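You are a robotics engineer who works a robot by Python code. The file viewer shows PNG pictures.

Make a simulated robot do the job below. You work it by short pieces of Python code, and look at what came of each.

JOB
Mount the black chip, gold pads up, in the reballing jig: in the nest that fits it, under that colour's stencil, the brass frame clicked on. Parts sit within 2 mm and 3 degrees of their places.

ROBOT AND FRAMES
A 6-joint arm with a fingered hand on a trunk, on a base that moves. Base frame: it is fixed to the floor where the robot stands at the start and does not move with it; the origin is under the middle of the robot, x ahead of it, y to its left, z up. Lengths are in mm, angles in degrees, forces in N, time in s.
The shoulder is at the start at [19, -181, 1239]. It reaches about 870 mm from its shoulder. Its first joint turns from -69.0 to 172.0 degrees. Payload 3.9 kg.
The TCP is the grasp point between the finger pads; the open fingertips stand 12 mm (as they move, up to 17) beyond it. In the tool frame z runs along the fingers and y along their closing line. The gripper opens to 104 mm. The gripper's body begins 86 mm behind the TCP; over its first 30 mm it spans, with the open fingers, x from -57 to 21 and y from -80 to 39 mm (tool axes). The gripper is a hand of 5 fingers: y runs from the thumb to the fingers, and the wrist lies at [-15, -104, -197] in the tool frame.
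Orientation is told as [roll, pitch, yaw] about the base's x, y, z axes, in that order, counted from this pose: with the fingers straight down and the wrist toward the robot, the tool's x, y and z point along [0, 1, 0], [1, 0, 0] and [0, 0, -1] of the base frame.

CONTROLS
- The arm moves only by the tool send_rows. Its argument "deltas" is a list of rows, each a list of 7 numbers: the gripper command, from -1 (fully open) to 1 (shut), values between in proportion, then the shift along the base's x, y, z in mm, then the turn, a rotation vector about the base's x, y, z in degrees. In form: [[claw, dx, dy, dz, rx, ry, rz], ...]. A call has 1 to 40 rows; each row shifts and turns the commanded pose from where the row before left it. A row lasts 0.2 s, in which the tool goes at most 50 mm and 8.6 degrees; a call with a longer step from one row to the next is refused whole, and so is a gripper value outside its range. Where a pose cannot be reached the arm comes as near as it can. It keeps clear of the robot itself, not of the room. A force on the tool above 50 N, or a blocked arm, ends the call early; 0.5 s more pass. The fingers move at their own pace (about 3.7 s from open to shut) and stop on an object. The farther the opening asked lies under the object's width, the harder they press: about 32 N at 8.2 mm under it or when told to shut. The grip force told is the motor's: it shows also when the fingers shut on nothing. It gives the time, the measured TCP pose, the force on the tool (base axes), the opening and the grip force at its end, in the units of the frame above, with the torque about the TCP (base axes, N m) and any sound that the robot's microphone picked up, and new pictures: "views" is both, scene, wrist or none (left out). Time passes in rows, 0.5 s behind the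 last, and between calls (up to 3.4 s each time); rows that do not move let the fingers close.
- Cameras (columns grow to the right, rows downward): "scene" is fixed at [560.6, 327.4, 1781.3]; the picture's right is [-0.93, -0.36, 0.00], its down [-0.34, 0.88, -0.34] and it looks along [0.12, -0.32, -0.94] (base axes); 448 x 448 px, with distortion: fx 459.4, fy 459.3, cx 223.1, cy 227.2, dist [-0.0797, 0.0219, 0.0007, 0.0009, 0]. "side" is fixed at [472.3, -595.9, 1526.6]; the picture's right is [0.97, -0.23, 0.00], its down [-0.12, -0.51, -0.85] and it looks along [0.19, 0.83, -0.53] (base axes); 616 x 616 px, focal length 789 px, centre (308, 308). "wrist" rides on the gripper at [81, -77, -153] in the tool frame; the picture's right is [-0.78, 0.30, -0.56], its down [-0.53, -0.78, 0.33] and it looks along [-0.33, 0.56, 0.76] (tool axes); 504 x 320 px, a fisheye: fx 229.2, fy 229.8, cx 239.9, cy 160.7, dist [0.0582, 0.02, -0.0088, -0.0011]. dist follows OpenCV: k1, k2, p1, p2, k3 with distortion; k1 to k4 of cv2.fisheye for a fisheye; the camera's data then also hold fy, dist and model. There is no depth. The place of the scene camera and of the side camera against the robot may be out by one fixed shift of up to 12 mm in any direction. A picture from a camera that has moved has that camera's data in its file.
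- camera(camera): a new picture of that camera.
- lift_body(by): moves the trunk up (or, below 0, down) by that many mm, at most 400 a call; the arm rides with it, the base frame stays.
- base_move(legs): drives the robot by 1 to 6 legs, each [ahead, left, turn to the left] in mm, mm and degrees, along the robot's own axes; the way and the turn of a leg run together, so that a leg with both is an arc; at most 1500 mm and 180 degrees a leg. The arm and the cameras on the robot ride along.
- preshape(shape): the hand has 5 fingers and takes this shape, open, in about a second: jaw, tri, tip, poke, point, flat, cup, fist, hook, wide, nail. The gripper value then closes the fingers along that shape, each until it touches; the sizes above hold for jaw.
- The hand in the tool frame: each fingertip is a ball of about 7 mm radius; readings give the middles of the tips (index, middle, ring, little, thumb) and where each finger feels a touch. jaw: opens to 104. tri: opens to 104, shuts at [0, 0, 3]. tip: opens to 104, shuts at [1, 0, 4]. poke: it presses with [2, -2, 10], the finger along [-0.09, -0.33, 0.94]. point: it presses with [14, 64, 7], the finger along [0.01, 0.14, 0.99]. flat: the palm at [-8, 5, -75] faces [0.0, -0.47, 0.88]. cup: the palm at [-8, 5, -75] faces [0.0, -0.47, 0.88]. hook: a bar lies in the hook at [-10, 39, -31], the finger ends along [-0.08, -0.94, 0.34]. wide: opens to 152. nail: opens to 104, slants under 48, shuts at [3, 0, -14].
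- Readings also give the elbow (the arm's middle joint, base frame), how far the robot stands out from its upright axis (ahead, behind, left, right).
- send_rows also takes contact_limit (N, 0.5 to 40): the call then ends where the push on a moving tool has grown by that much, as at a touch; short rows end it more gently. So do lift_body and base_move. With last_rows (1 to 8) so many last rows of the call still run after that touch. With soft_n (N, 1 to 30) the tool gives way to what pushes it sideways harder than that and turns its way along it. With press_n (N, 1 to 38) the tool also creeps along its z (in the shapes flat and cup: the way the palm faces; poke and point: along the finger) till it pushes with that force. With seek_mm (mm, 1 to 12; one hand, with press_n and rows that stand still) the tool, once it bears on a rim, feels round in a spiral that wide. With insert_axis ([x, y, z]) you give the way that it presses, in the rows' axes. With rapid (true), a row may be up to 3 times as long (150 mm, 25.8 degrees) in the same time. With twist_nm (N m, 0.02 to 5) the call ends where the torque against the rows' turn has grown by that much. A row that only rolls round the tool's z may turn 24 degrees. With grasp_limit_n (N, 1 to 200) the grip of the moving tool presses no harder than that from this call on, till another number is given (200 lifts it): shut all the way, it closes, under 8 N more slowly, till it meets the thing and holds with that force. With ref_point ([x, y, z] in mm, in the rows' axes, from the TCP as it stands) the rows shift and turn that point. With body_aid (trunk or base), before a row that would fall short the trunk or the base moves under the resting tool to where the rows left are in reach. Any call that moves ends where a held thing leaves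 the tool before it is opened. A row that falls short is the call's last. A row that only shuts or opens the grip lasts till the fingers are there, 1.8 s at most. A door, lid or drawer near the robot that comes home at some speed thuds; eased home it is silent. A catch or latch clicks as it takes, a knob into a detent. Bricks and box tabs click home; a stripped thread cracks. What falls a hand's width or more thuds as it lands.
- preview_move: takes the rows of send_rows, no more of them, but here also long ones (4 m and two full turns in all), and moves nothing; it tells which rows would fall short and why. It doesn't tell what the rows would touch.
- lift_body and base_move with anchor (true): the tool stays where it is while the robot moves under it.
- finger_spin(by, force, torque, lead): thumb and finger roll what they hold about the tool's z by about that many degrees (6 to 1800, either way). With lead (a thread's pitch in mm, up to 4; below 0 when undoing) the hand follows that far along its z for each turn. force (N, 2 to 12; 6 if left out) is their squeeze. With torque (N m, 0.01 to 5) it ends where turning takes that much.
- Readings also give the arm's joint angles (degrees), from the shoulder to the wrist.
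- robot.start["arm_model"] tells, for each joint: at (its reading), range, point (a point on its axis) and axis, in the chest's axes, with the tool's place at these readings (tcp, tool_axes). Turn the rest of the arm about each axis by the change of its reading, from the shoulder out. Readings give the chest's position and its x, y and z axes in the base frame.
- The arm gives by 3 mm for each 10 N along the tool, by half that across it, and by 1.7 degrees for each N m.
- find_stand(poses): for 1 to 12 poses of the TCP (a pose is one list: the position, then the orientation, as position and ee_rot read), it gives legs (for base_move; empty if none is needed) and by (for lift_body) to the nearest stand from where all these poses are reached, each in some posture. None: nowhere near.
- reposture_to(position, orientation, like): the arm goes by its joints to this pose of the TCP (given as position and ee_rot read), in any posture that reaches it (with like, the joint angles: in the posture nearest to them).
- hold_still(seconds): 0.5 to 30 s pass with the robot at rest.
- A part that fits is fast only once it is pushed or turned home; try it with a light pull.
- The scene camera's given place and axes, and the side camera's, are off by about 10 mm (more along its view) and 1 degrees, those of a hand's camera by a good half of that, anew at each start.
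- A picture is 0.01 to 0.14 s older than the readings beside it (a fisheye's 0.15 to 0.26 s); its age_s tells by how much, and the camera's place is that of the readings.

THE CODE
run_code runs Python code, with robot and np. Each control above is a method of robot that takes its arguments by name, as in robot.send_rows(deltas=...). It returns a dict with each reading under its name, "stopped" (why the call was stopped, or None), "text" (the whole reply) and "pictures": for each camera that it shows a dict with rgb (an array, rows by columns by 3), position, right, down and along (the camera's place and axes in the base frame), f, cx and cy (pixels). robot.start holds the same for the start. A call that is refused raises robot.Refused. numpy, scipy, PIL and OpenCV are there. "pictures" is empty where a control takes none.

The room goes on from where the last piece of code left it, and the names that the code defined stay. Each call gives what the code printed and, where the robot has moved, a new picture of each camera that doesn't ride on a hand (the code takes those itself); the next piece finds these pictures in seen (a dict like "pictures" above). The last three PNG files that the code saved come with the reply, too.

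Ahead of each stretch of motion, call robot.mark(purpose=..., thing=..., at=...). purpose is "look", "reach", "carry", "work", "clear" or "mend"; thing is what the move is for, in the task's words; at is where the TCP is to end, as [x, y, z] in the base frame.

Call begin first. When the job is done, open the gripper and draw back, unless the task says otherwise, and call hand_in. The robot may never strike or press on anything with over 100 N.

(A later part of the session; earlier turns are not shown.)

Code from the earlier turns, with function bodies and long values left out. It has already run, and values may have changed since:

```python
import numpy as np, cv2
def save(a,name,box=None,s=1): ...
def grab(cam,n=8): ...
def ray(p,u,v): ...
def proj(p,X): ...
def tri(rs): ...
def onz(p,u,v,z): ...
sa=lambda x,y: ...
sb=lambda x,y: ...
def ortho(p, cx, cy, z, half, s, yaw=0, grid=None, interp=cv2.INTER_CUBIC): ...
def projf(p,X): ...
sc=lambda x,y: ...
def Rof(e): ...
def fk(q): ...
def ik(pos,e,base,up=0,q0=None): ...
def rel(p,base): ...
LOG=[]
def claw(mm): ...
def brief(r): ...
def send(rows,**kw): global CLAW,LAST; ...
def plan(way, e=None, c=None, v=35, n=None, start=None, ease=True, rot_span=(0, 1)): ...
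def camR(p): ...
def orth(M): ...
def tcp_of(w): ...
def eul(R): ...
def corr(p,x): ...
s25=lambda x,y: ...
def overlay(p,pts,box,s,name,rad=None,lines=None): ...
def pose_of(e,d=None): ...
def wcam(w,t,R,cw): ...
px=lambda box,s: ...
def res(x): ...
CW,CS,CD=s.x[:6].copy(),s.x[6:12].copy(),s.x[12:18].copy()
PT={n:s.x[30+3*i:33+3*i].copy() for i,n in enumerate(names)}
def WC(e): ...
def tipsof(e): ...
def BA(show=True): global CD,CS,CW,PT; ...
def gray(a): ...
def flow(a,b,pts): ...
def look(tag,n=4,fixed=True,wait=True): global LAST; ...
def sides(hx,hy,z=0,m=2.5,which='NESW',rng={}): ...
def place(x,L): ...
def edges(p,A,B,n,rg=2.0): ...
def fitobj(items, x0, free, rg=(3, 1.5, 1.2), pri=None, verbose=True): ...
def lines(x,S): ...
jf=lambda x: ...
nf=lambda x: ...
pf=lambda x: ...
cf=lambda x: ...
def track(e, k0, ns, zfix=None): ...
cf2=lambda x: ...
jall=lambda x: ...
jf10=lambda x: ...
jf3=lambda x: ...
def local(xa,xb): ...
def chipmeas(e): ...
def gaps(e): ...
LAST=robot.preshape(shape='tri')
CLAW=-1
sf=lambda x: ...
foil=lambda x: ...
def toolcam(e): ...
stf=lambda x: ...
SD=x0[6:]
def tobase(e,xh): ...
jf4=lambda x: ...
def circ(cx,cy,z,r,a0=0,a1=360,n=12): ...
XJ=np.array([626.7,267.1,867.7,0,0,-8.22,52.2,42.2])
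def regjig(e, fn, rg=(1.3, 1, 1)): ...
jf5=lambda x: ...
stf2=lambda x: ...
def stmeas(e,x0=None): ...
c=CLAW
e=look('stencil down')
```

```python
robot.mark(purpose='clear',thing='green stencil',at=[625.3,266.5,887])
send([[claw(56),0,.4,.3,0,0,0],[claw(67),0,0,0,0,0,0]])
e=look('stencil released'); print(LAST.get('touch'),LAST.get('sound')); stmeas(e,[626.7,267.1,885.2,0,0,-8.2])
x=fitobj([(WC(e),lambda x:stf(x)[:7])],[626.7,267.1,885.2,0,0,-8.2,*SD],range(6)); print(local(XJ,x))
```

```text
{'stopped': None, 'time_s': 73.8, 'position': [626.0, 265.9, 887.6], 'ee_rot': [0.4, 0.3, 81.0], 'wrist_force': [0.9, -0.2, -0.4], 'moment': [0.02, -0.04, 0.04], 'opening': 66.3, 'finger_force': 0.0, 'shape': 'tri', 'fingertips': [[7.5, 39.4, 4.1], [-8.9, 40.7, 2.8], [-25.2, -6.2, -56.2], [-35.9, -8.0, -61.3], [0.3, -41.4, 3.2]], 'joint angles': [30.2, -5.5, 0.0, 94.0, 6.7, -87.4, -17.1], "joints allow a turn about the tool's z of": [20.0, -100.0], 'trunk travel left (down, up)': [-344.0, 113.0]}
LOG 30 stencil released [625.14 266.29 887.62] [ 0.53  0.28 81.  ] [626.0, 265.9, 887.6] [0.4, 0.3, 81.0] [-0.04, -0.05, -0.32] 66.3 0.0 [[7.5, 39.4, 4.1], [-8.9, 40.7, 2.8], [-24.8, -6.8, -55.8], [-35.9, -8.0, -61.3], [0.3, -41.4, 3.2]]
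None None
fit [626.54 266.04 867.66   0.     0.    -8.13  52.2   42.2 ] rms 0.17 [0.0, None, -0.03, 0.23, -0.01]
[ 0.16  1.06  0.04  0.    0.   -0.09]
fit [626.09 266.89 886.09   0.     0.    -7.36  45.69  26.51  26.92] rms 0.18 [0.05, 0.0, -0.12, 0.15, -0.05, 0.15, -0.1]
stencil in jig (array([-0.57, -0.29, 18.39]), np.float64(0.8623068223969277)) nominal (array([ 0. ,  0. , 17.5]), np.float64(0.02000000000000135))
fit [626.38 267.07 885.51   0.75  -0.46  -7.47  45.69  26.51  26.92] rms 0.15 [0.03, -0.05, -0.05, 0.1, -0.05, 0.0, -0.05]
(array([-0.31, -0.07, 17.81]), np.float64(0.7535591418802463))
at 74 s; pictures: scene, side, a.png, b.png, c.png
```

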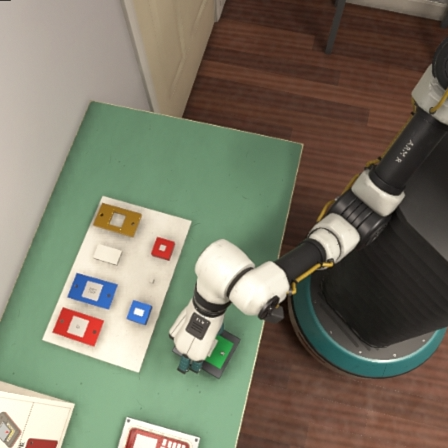

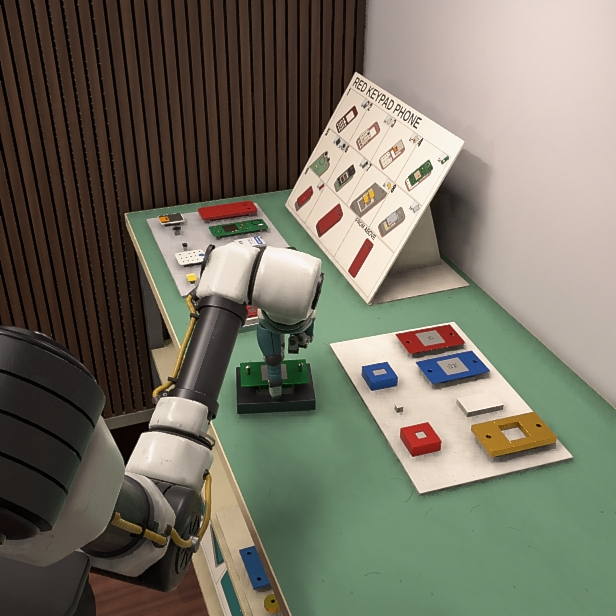

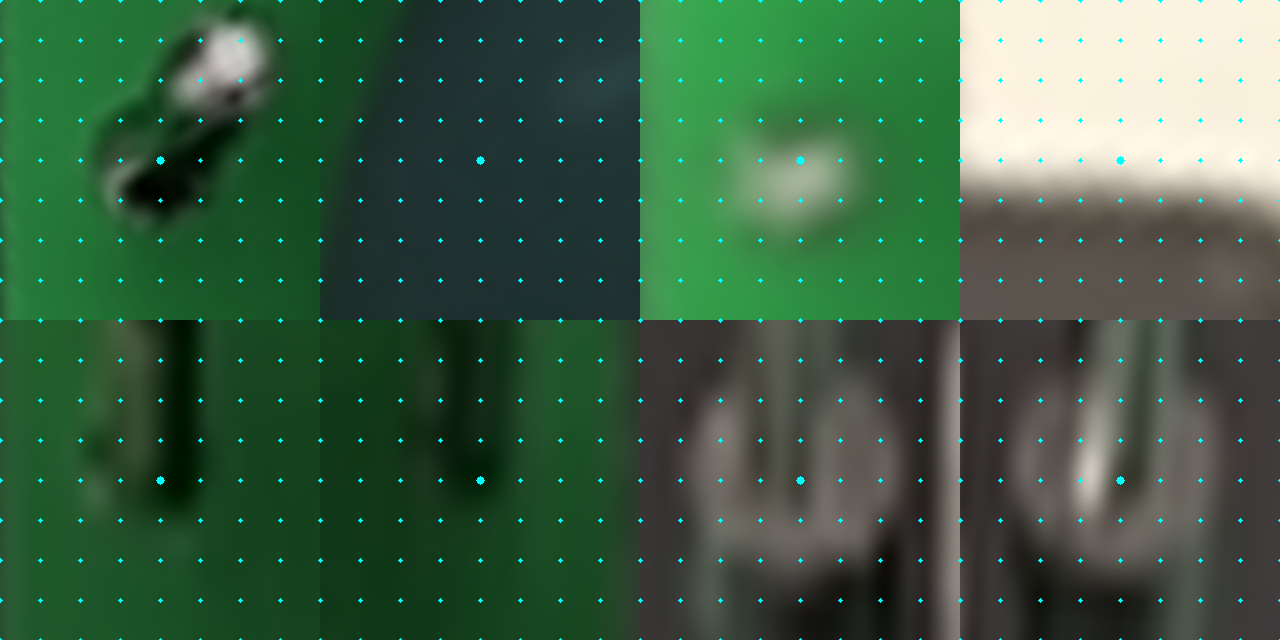

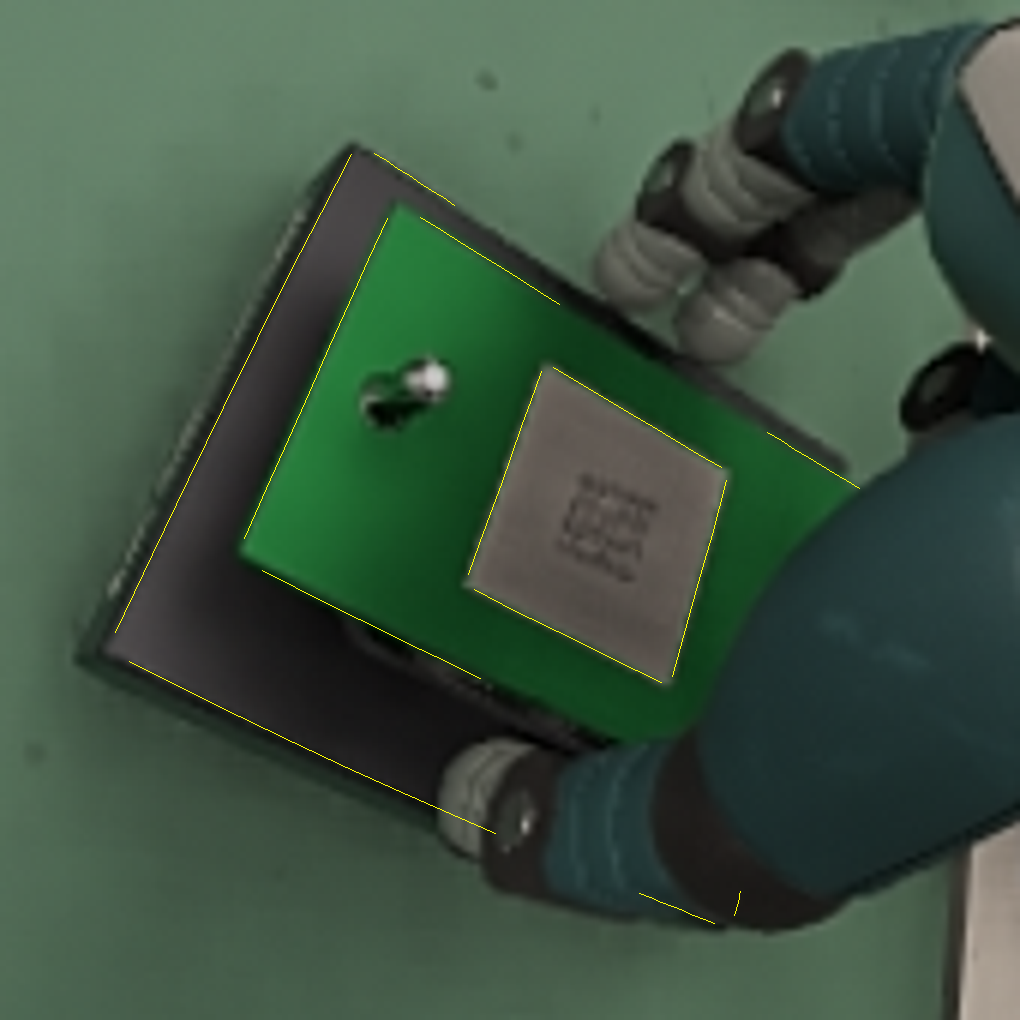

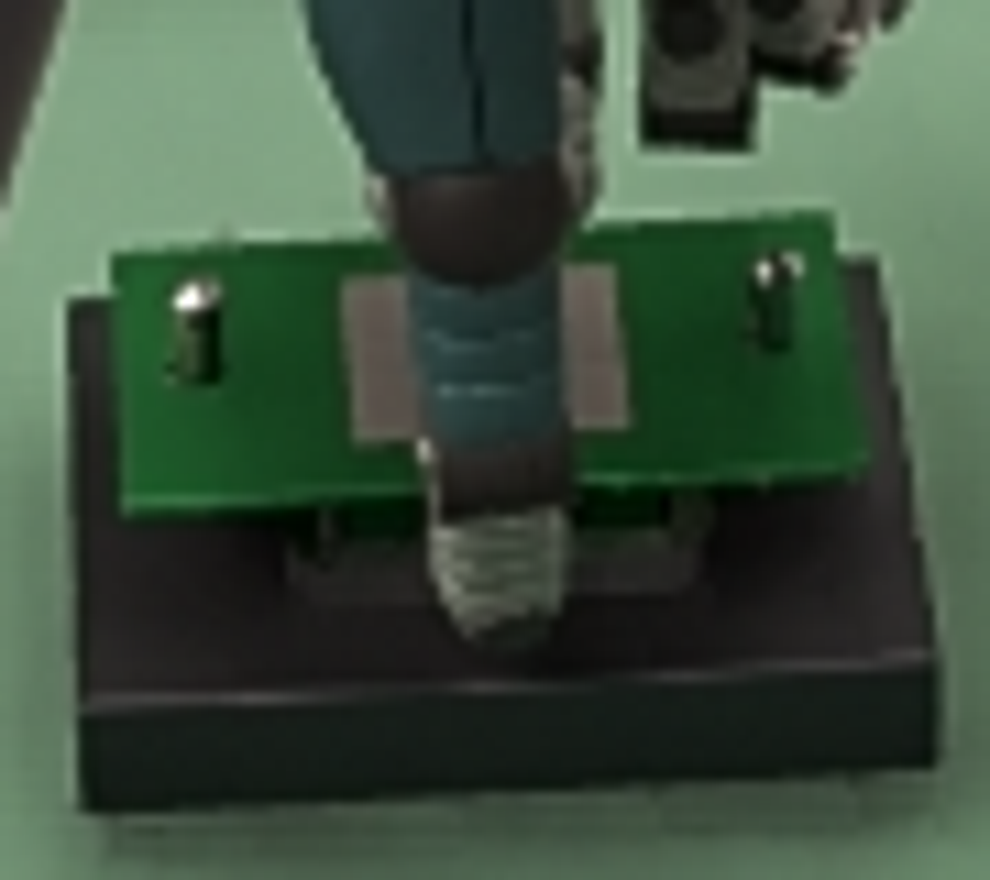

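```python
robot.mark(purpose='reach',thing='brass frame',at=[901.5,96,872])
p=LAST['position']
send(plan([[p[0],p[1],935],[900.5,96.5,935],[900.5,96.5,892]],[0,0,94.5],claw(67),v=45,rot_span=(.12,.85)))
e=look('above frame')
t,R=track(e,22,['red','blue','rh1','fh1','mat4']); w=WC(e)
FC=(PT['fh1']+PT['fh2'])/2
save(255*(ortho(w,FC[0],FC[1],873,(56,35),11,yaw=4.6,grid=9)/255)**.7,'a.png')
save(e['w']['rgb'],'b.png',None,2.5)
save(e['s']['rgb'],'c.png',(165,305,250,385),10)
```

```text
{'stopped': None, 'time_s': 77.4, 'position': [900.0, 98.8, 892.3], 'ee_rot': [0.3, -0.3, 94.1], 'wrist_force': [0.1, -0.2, -0.2], 'moment': [0.01, -0.01, 0.0], 'opening': 66.3, 'finger_force': 0.1, 'shape': 'tri', 'fingertips': [[7.5, 39.4, 4.1], [-8.9, 40.7, 2.8], [-24.8, -6.8, -55.8], [-35.9, -8.0, -61.3], [-0.1, -41.8, 2.6]], 'joint angles': [42.0, 38.6, 0.0, 61.7, 58.3, -82.0, -49.1], "joints allow a turn about the tool's z of": [150.0, -20.0], 'trunk travel left (down, up)': [-344.0, 113.0]}
LOG 31 above frame [899.43  98.52 892.16] [ 0.19 -0.2  94.12] [900.0, 99.0, 892.5] [0.2, -0.2, 94.1] [-0.43, 0.1, 0.05] 66.3 0.0 [[7.5, 39.4, 4.1], [-8.9, 40.7, 2.8], [-24.8, -6.8, -55.8], [-35.9, -8.0, -61.3], [-0.1, -41.8, 2.6]]
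track 4 [-0.21  0.44 -0.14  0.12  0.    0.05] [ 0.   0.1 -0.  -0.1 -0.  -0.1  0.  -0. ] [899.22  98.96 892.01] [ 0.18 -0.32 94.17]
at 78 s; pictures: scene, side, a.png, b.png, c.png
```

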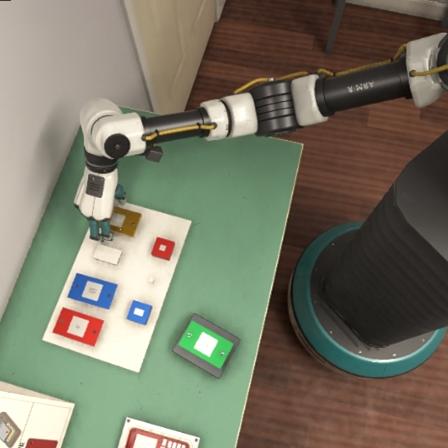

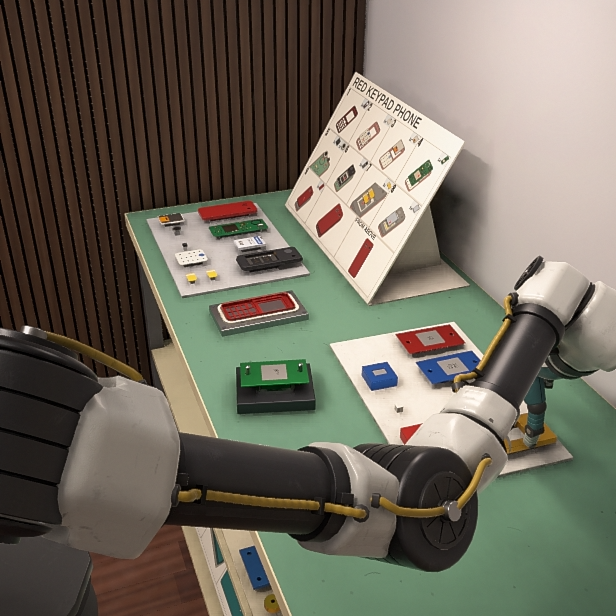

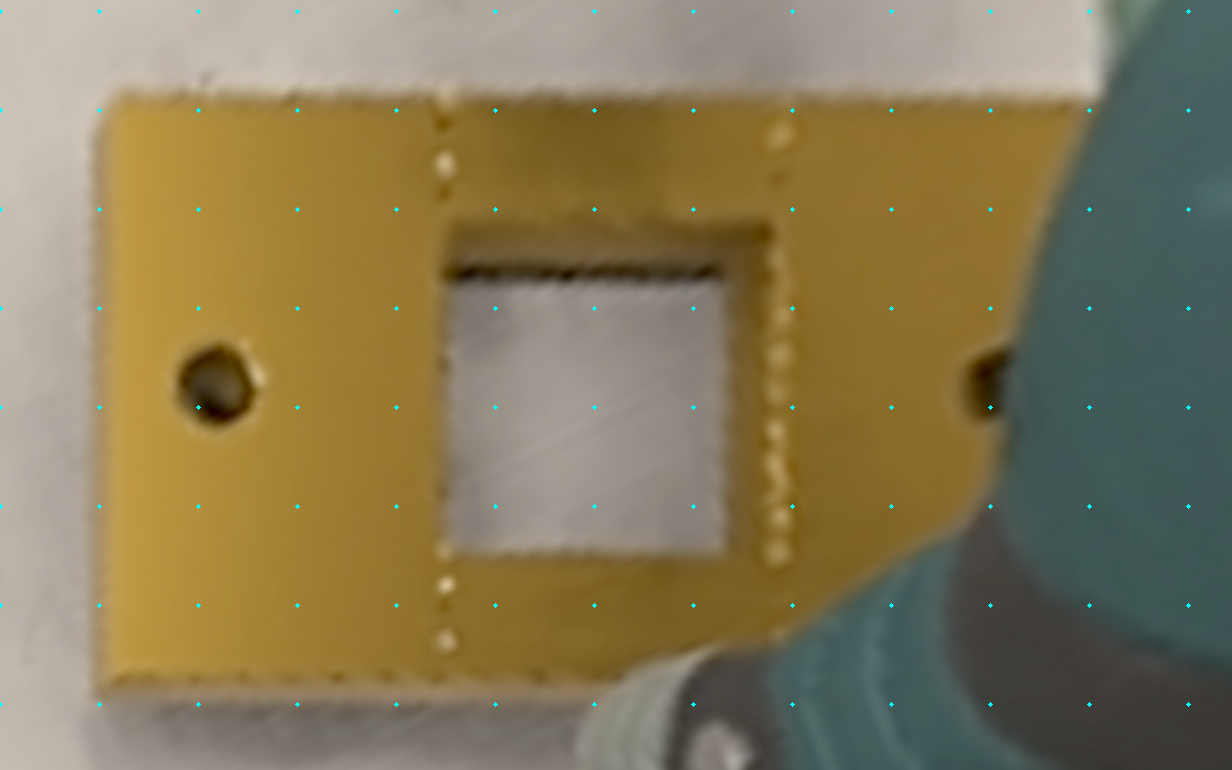

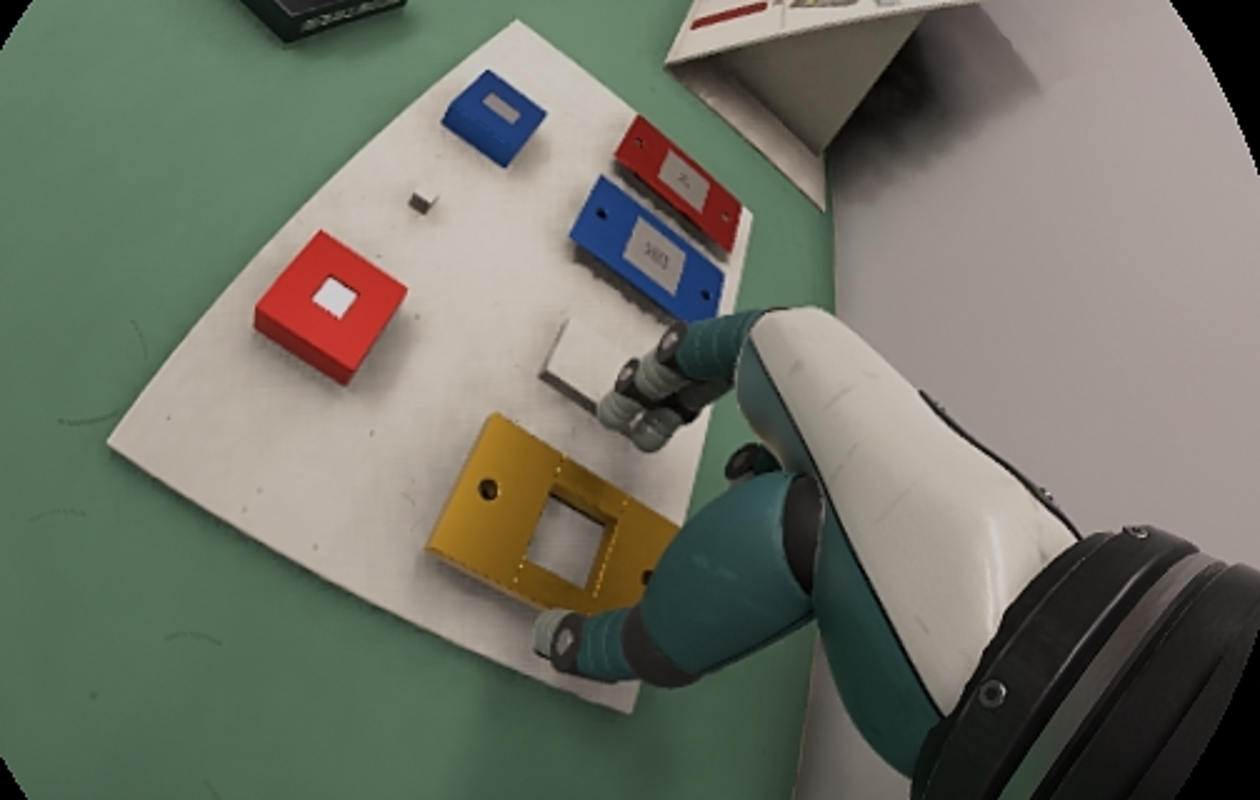

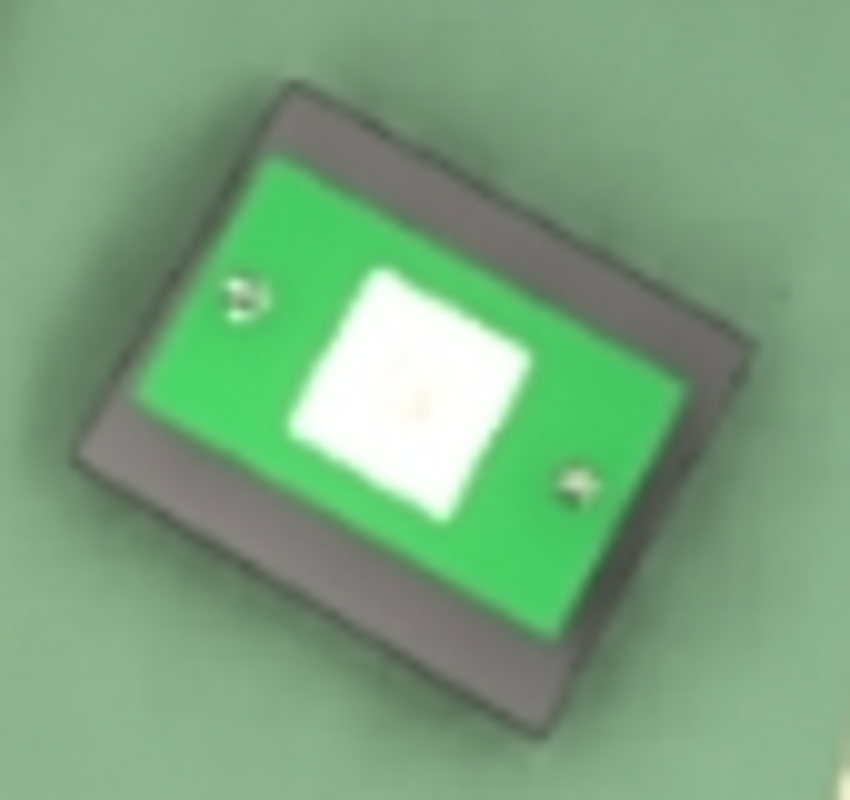

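```python
frf=lambda x:sides(15,15,m=2,which='WS')+sides(15,15,z=-x[6],which='E',rng={'E':[(-10,13)]})+sides(45,x[7],which='N',rng={'N':[(-42,-18),(22,38)]})+sides(x[8],x[9],z=-x[6],which='WS',rng={'S':[(-42,-10)]})+circ(-36,0,-.3,3.5,n=8)
xf=fitobj([(w,frf)],[FC[0],FC[1],873,0,0,4.6,8,26.5,45.5,26.7],[0,1,5,6,7,8,9],rg=(2,1.2,1)); FD=xf[6:].copy()
print('frame in tool',R.T@(xf[:3]-t),xf[:3]-t,xf[5]+90-eul(R)[2])
d=xf[:3]+[0,.6,-.6]-t; dy=xf[5]+90-eul(R)[2]; c=CLAW
r=send([[c,d[0]*.7,d[1]*.7,-6,0,.2,dy],[c,d[0]*.3,d[1]*.3,-7.5,0,0,0],[c,0,0,d[2]+13.5,0,0,0]],contact_limit=4)
e=look('at frame')
t,R=track(e,31,['red','blue','rh1','fh1','mat1']); w=WC(e)
xf=fitobj([(w,frf)],xf,[0,1,5],rg=(2,1.2,1)); st=R.T@(xf[:3]-t); print('frame in tool',st)
if not r['stopped'] and -2<st[2]<1 and abs(st[0])<2.5 and abs(st[1]+.6)<2.5:
    send([[claw(40),0,0,0,0,0,0]]*2,grasp_limit_n=18)
    e=look('frame gripped')
xh=fitobj([(toolcam(e),frf)],[0,0,-st[2],0,0,0,*FD],range(6))
overlay(toolcam(e),[],(150,110,330,290),6,'a.png',7,lines(xh,frf(xh)))
```

```text
fit [901.55  94.75 873.     0.     0.     4.36   8.95  26.6   45.56  26.61] rms 0.18 [-0.1, -0.05, 0.02, 0.0, -0.05, -0.0, 0.02, 0.2, -0.15, -0.1, -0.05, 0.3, 0.2, 0.05, 0.05]
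frame in tool [-2.08 -4.48 18.98] [  2.33  -4.22 -19.01] 0.19261723216861526
{'stopped': None, 'time_s': 79.1, 'position': [902.7, 94.8, 872.7], 'ee_rot': [0.3, -0.2, 94.1], 'wrist_force': [0.6, -0.6, -1.0], 'moment': [-0.01, 0.01, 0.02], 'opening': 66.3, 'finger_force': 0.1, 'shape': 'tri', 'fingertips': [[7.5, 39.4, 4.1], [-8.9, 40.7, 2.8], [-24.8, -6.8, -55.8], [-35.9, -8.0, -61.3], [-0.1, -41.8, 2.6]], 'joint angles': [41.7, 38.1, 0.0, 58.6, 58.4, -79.9, -51.7], "joints allow a turn about the tool's z of": [150.0, -10.0], 'trunk travel left (down, up)': [-344.0, 113.0]}
LOG 32 at frame [901.42  94.73 873.23] [ 0.19 -0.22 94.13] [902.6, 94.8, 872.7] [0.2, -0.2, 94.1] [0.12, -0.09, 0.13] 66.3 0.1 [[7.5, 39.4, 4.1], [-8.9, 40.7, 2.8], [-24.8, -6.8, -55.8], [-35.9, -8.0, -61.3], [-0.1, -41.8, 2.6]]
track 4 [ 0.06  0.2  -0.9   0.06 -0.02 -0.02] [-0.  -0.   0.  -0.  -0.   0.   0.1  0. ] [901.48  94.93 872.33] [ 0.17 -0.27 94.11]
fit [901.58  94.65 873.     0.     0.     4.36   8.95  26.6   45.56  26.61] rms 0.22 [0.05, -0.05, -0.15, 0.1, -0.03, 0.0, -0.05, -0.2, -0.2, -0.4, -0.0, -0.1, 0.15, -0.35, 0.2]
frame in tool [-0.08 -0.29 -0.67]
{'stopped': None, 'time_s': 81.1, 'position': [902.6, 94.9, 872.7], 'ee_rot': [0.2, -0.3, 94.1], 'wrist_force': [-0.4, -0.3, 0.0], 'mean force': [-0.11, 0.33, -0.05], 'moment': [-0.01, 0.01, 0.0], 'opening': 46.5, 'finger_force': 17.7, 'shape': 'tri', 'fingertips': [[9.2, 29.8, 4.4], [-9.0, 31.3, 4.6], [-24.7, -6.9, -62.3], [-36.1, -7.6, -67.5], [0.4, -33.4, 3.5]], 'touch': [[9.2, 25.8, 4.2], [-9.1, 25.7, 4.4], None, None, [0.0, -28.2, 3.1]], 'joint angles': [41.7, 38.1, 0.0, 58.7, 58.4, -79.9, -51.8], "joints allow a turn about the tool's z of": [150.0, -10.0], 'trunk travel left (down, up)': [-344.0, 113.0]}
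LOG 33 frame gripped [901.5   94.75 873.21] [ 0.19 -0.29 94.13] [902.7, 94.8, 872.7] [0.2, -0.3, 94.1] [0.28, -0.32, -0.14] 45.8 17.8 [[9.2, 29.8, 4.4], [-8.8, 31.4, 4.0], [-25.1, -6.7, -62.9], [-36.9, -6.5, -69.7], [0.4, -33.4, 3.5]]
fit [-0.02 -0.52  0.83 -0.55 -0.14  0.35  8.95 26.6  45.56 26.61] rms 0.21 [0.15, -0.04, -0.07, 0.05, -0.01, -0.04, -0.0, 0.0, -0.1, -0.31, -0.01, 0.05, 0.11, -0.09, 0.11]
at 82 s; pictures: scene, side, a.png
```

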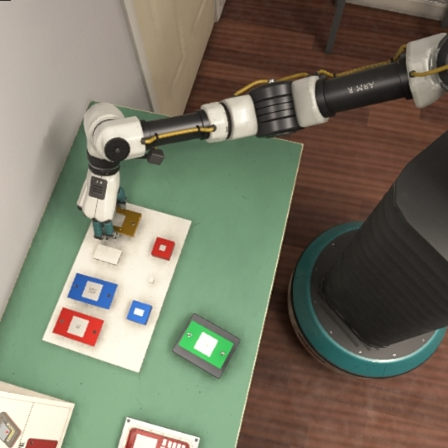

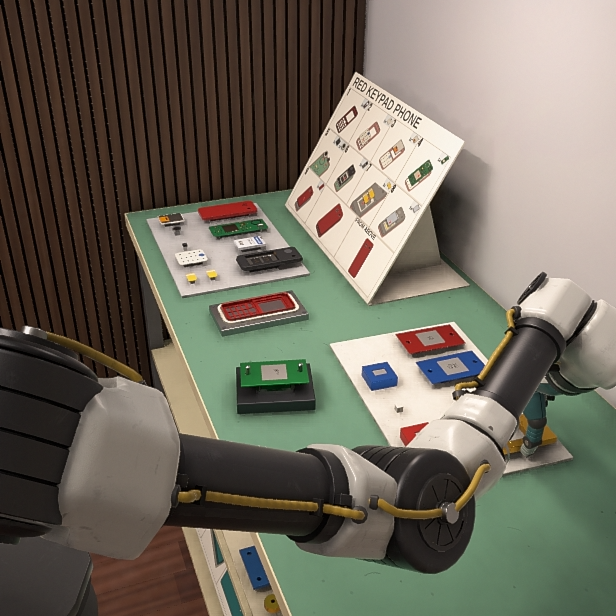

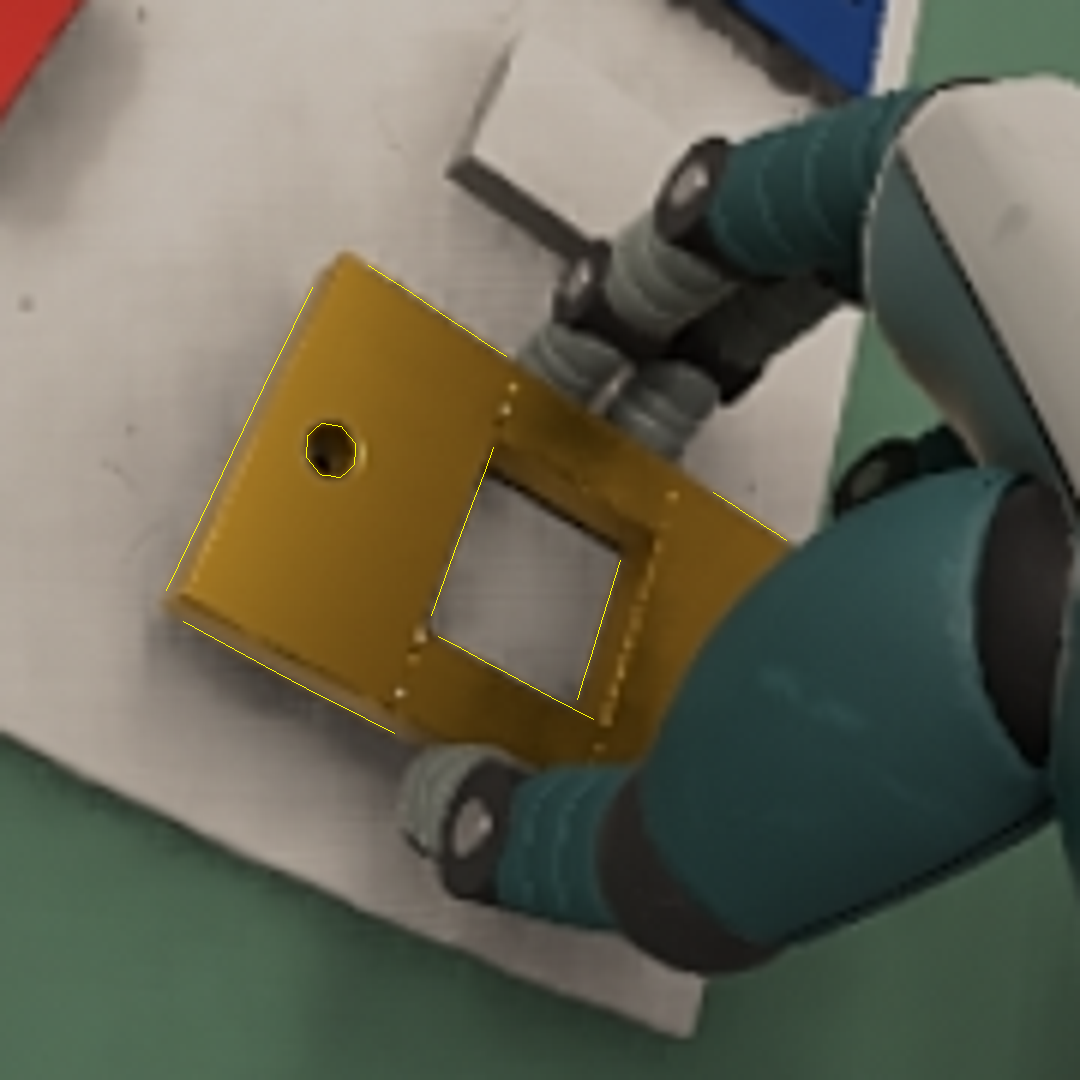

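```python
robot.mark(purpose='carry',thing='brass frame',at=[626.7,267.6,893])
p=LAST['position']
send(plan([[p[0],p[1],936],[626.7,267.8,938],[626.7,267.8,914.5]],[0,0,81.5],v=38,rot_span=(.15,.85)))
e=look('frame over pins'); print(LAST.get('touch'))
jf6=lambda x:sides(x[6],x[7],rng={'N':[(-49,-38)],'S':[(-49,8),(36,49)],'E':[(-40,-36)]})
def frmeas(e):
    global xh
    print(regjig(e,jf6)); w=WC(e)
    xh=fitobj([(toolcam(e),frf)],xh,range(6),rg=(2,1.2,1)); x3=tobase(e,xh); print('frame in jig',local(XJ,x3),x3[3:5])
    print('holes',[local(XJ,np.r_[place(x3,[sx*36,0,-8.5])[0],0,0,0])[0] for sx in(-1,1)])
    zz=x3[2]-XJ[2]-.3
    ims=[np.hstack([ortho(q,*place(XJ,[sx*36,0,zz])[0],10,16,yaw=XJ[5],grid=2.5) for sx in(-1,1)]) for q in(w,corr(e['s'],CS),corr(e['d'],CD))]
    ims.append(np.hstack([ortho(corr(LOG[12]['d'],CD),*place(XJ,[sx*36,0,15.5])[0],10,16,yaw=XJ[5],grid=2.5) for sx in(-1,1)]))
    save(np.vstack([np.hstack(ims[:2]),np.hstack(ims[2:])]),'a.png')
    overlay(w,[],(140,120,310,290),6,'b.png',7,lines(x3,frf(x3))+lines(XJ,jf6(XJ)))
    save(e['d']['rgb'],'c.png',(230,335,320,420),11)
frmeas(e)
```

```text
{'stopped': None, 'time_s': 85.2, 'position': [627.1, 266.6, 916.7], 'ee_rot': [0.1, 0.3, 81.7], 'wrist_force': [0.4, 0.0, -1.8], 'moment': [0.01, -0.04, -0.03], 'opening': 45.4, 'finger_force': 18.0, 'shape': 'tri', 'fingertips': [[8.6, 31.2, 4.3], [-8.8, 31.4, 4.0], [-24.5, -4.8, -65.0], [-36.8, -6.5, -70.9], [0.4, -33.4, 3.5]], 'touch': [[8.6, 26.2, 3.5], [-7.9, 26.9, 4.2], None, None, [-0.3, -28.4, 3.3]], 'joint angles': [32.6, -5.4, 0.0, 96.0, 7.0, -91.9, -17.2], "joints allow a turn about the tool's z of": [20.0, -80.0], 'trunk travel left (down, up)': [-344.0, 113.0]}
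LOG 34 frame over pins [626.21 267.09 916.47] [ 0.18  0.33 81.83] [626.9, 266.8, 917.0] [0.1, 0.3, 81.8] [0.03, -0.21, -3.1] 45.5 17.6 [[8.5, 29.4, 3.9], [-8.6, 30.7, 3.5], [-25.1, -4.1, -66.0], [-36.8, -6.5, -70.9], [1.6, -33.6, 2.8]]
[[7.9, 26.2, 3.5], [-8.3, 25.6, 4.0], None, None, [0.3, -27.3, 2.8]]
fit [626.89 266.88 867.94   0.     0.    -8.06  52.2   42.2 ] rms 0.11 [0.1, 0.15, -0.0, 0.0, -0.04]
[-0.19  0.22 -0.24  0.    0.   -0.16]
fit [ 0.3   0.03 -0.4  -0.35 -0.71  0.57  8.95 26.6  45.56 26.61] rms 0.34 [0.3, -0.04, -0.0, -0.03, 0.02, -0.4, -0.11, -0.12, -0.12, -0.3, -0.27, 0.16, 0.36, 0.06, -0.14]
frame in jig (array([-0.4 ,  0.14, 48.13]), np.float64(0.46037704290963166)) [-0.68 -0.53]
holes [array([-36.32,  -0.25,  39.3 ]), array([35.67,  0.33, 39.96])]
at 86 s; pictures: scene, side, a.png, b.png, c.png
```

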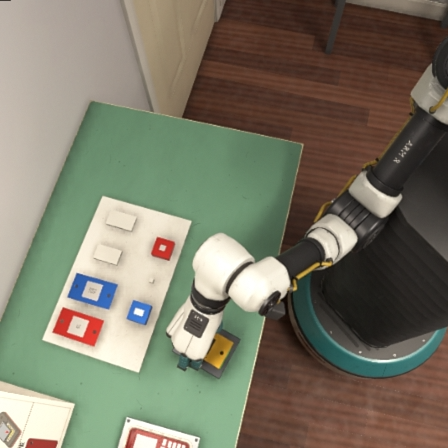

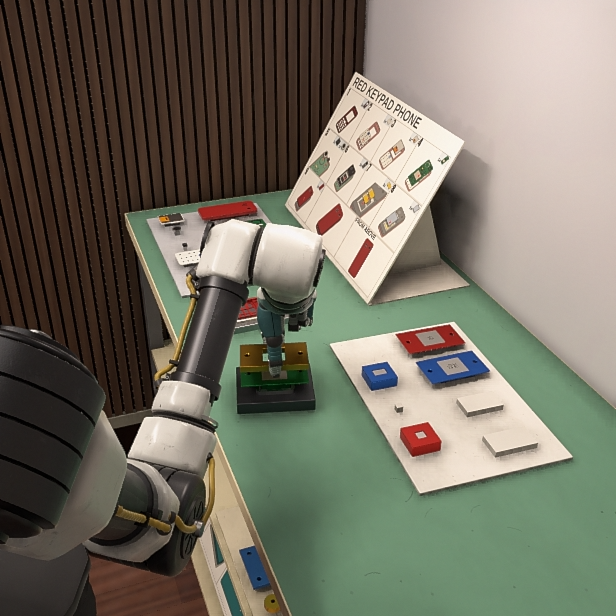

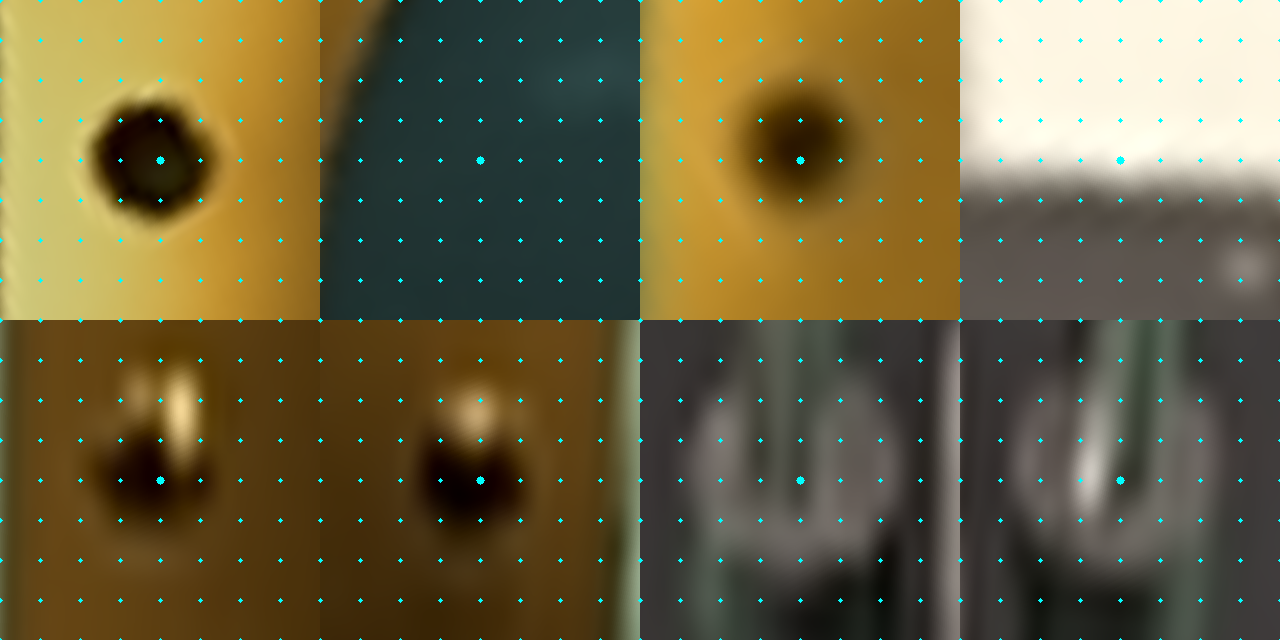

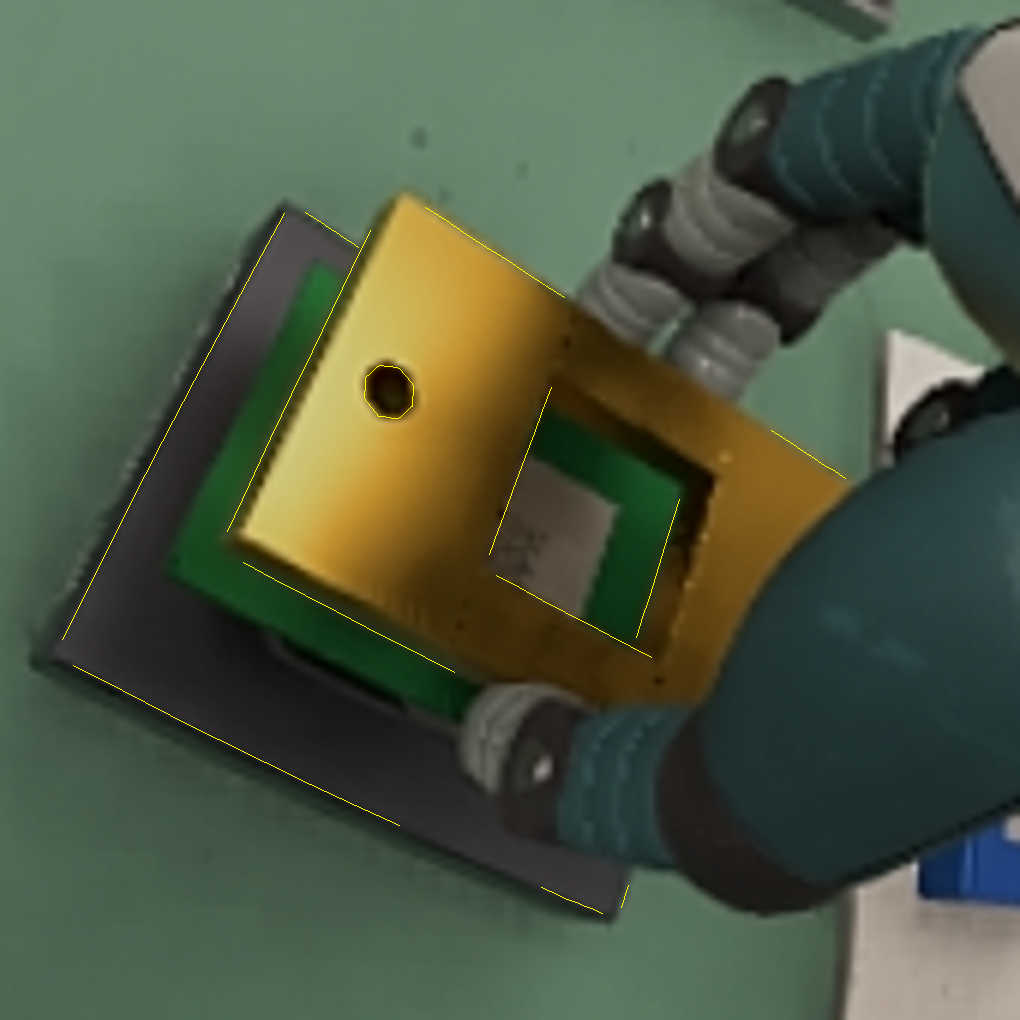

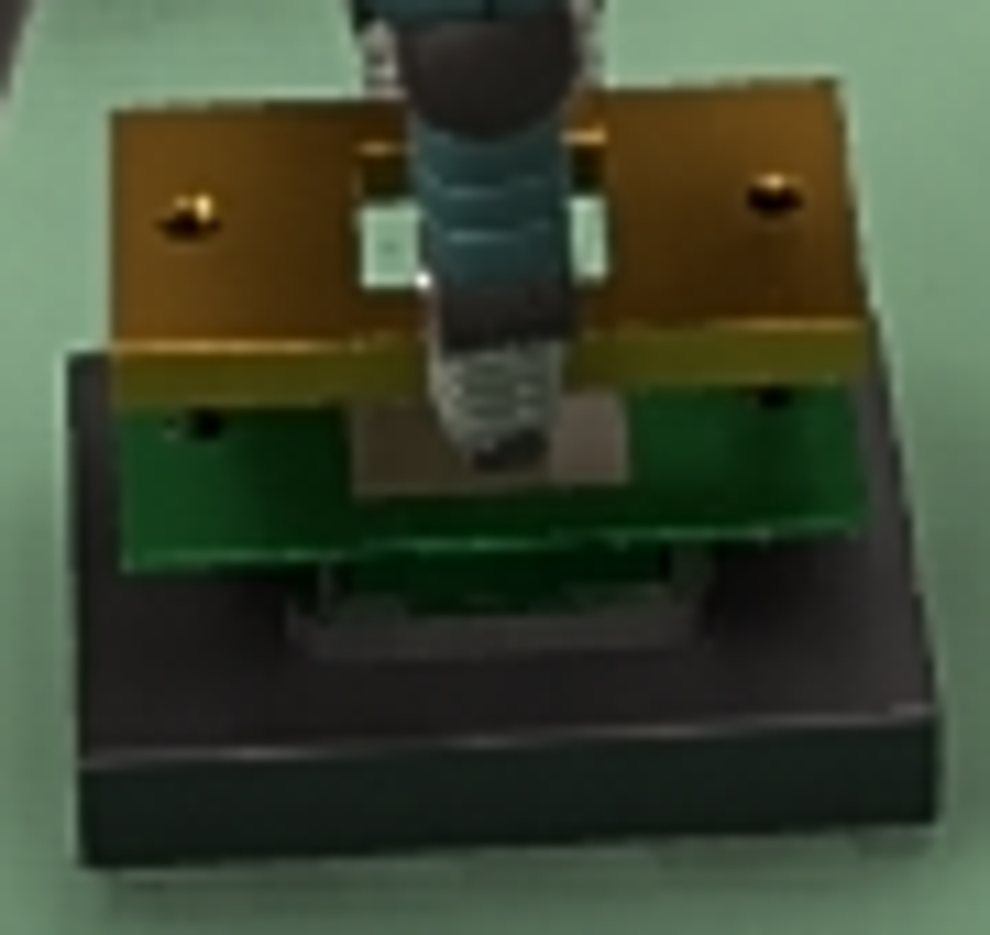

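```python
c=CLAW
send([[c,0.1,-.3,-3.5,0,0,0],[c,0,0,-3,0,0,0]],contact_limit=3)
e=look('frame at tips'); frmeas(e)
```

```text
{'stopped': None, 'time_s': 86.7, 'position': [627.6, 267.3, 909.8], 'ee_rot': [0.2, 0.3, 81.8], 'wrist_force': [-0.8, -0.8, -2.3], 'moment': [0.0, 0.01, 0.03], 'opening': 45.5, 'finger_force': 18.5, 'shape': 'tri', 'fingertips': [[8.5, 29.4, 3.9], [-9.5, 30.2, 4.1], [-25.1, -4.1, -66.0], [-36.8, -6.5, -70.9], [1.6, -33.6, 2.8]], 'touch': [[7.9, 26.2, 3.6], [-9.6, 26.1, 4.9], None, None, [0.4, -28.0, 3.3]], 'joint angles': [32.0, -5.4, 0.0, 95.6, 7.1, -90.9, -17.3], "joints allow a turn about the tool's z of": [20.0, -80.0], 'trunk travel left (down, up)': [-344.0, 113.0]}
LOG 35 frame at tips [626.59 266.83 910.12] [ 0.17  0.34 81.77] [627.7, 267.3, 910.1] [0.1, 0.3, 81.8] [-0.25, -0.08, -2.82] 45.4 18.2 [[8.5, 29.4, 3.9], [-9.5, 30.2, 4.1], [-25.1, -4.1, -66.0], [-36.8, -6.5, -70.9], [1.6, -33.6, 2.8]]
fit [627.05 266.99 868.17   0.     0.    -8.07  52.2   42.2 ] rms 0.11 [0.04, 0.02, -0.0, 0.03, -0.03]
[-0.35  0.11 -0.47  0.    0.   -0.15]
fit [ 2.86  1.86 -4.98  2.68 -0.38 -0.46  8.95 26.6  45.56 26.61] rms 0.44 [0.61, -0.02, -0.03, 0.11, -0.03, -0.03, -1.0, 0.73, 0.31, -0.83, None, -0.75, 0.07, 0.88, None]
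frame in jig (array([ 2.41,  1.6 , 36.95]), np.float64(-0.6123226518729883)) [ 2.34 -0.21]
holes [array([-33.55,   2.33,  28.33]), array([38.44,  1.56, 28.58])]
at 87 s; pictures: scene, side, a.png, b.png, c.png
```

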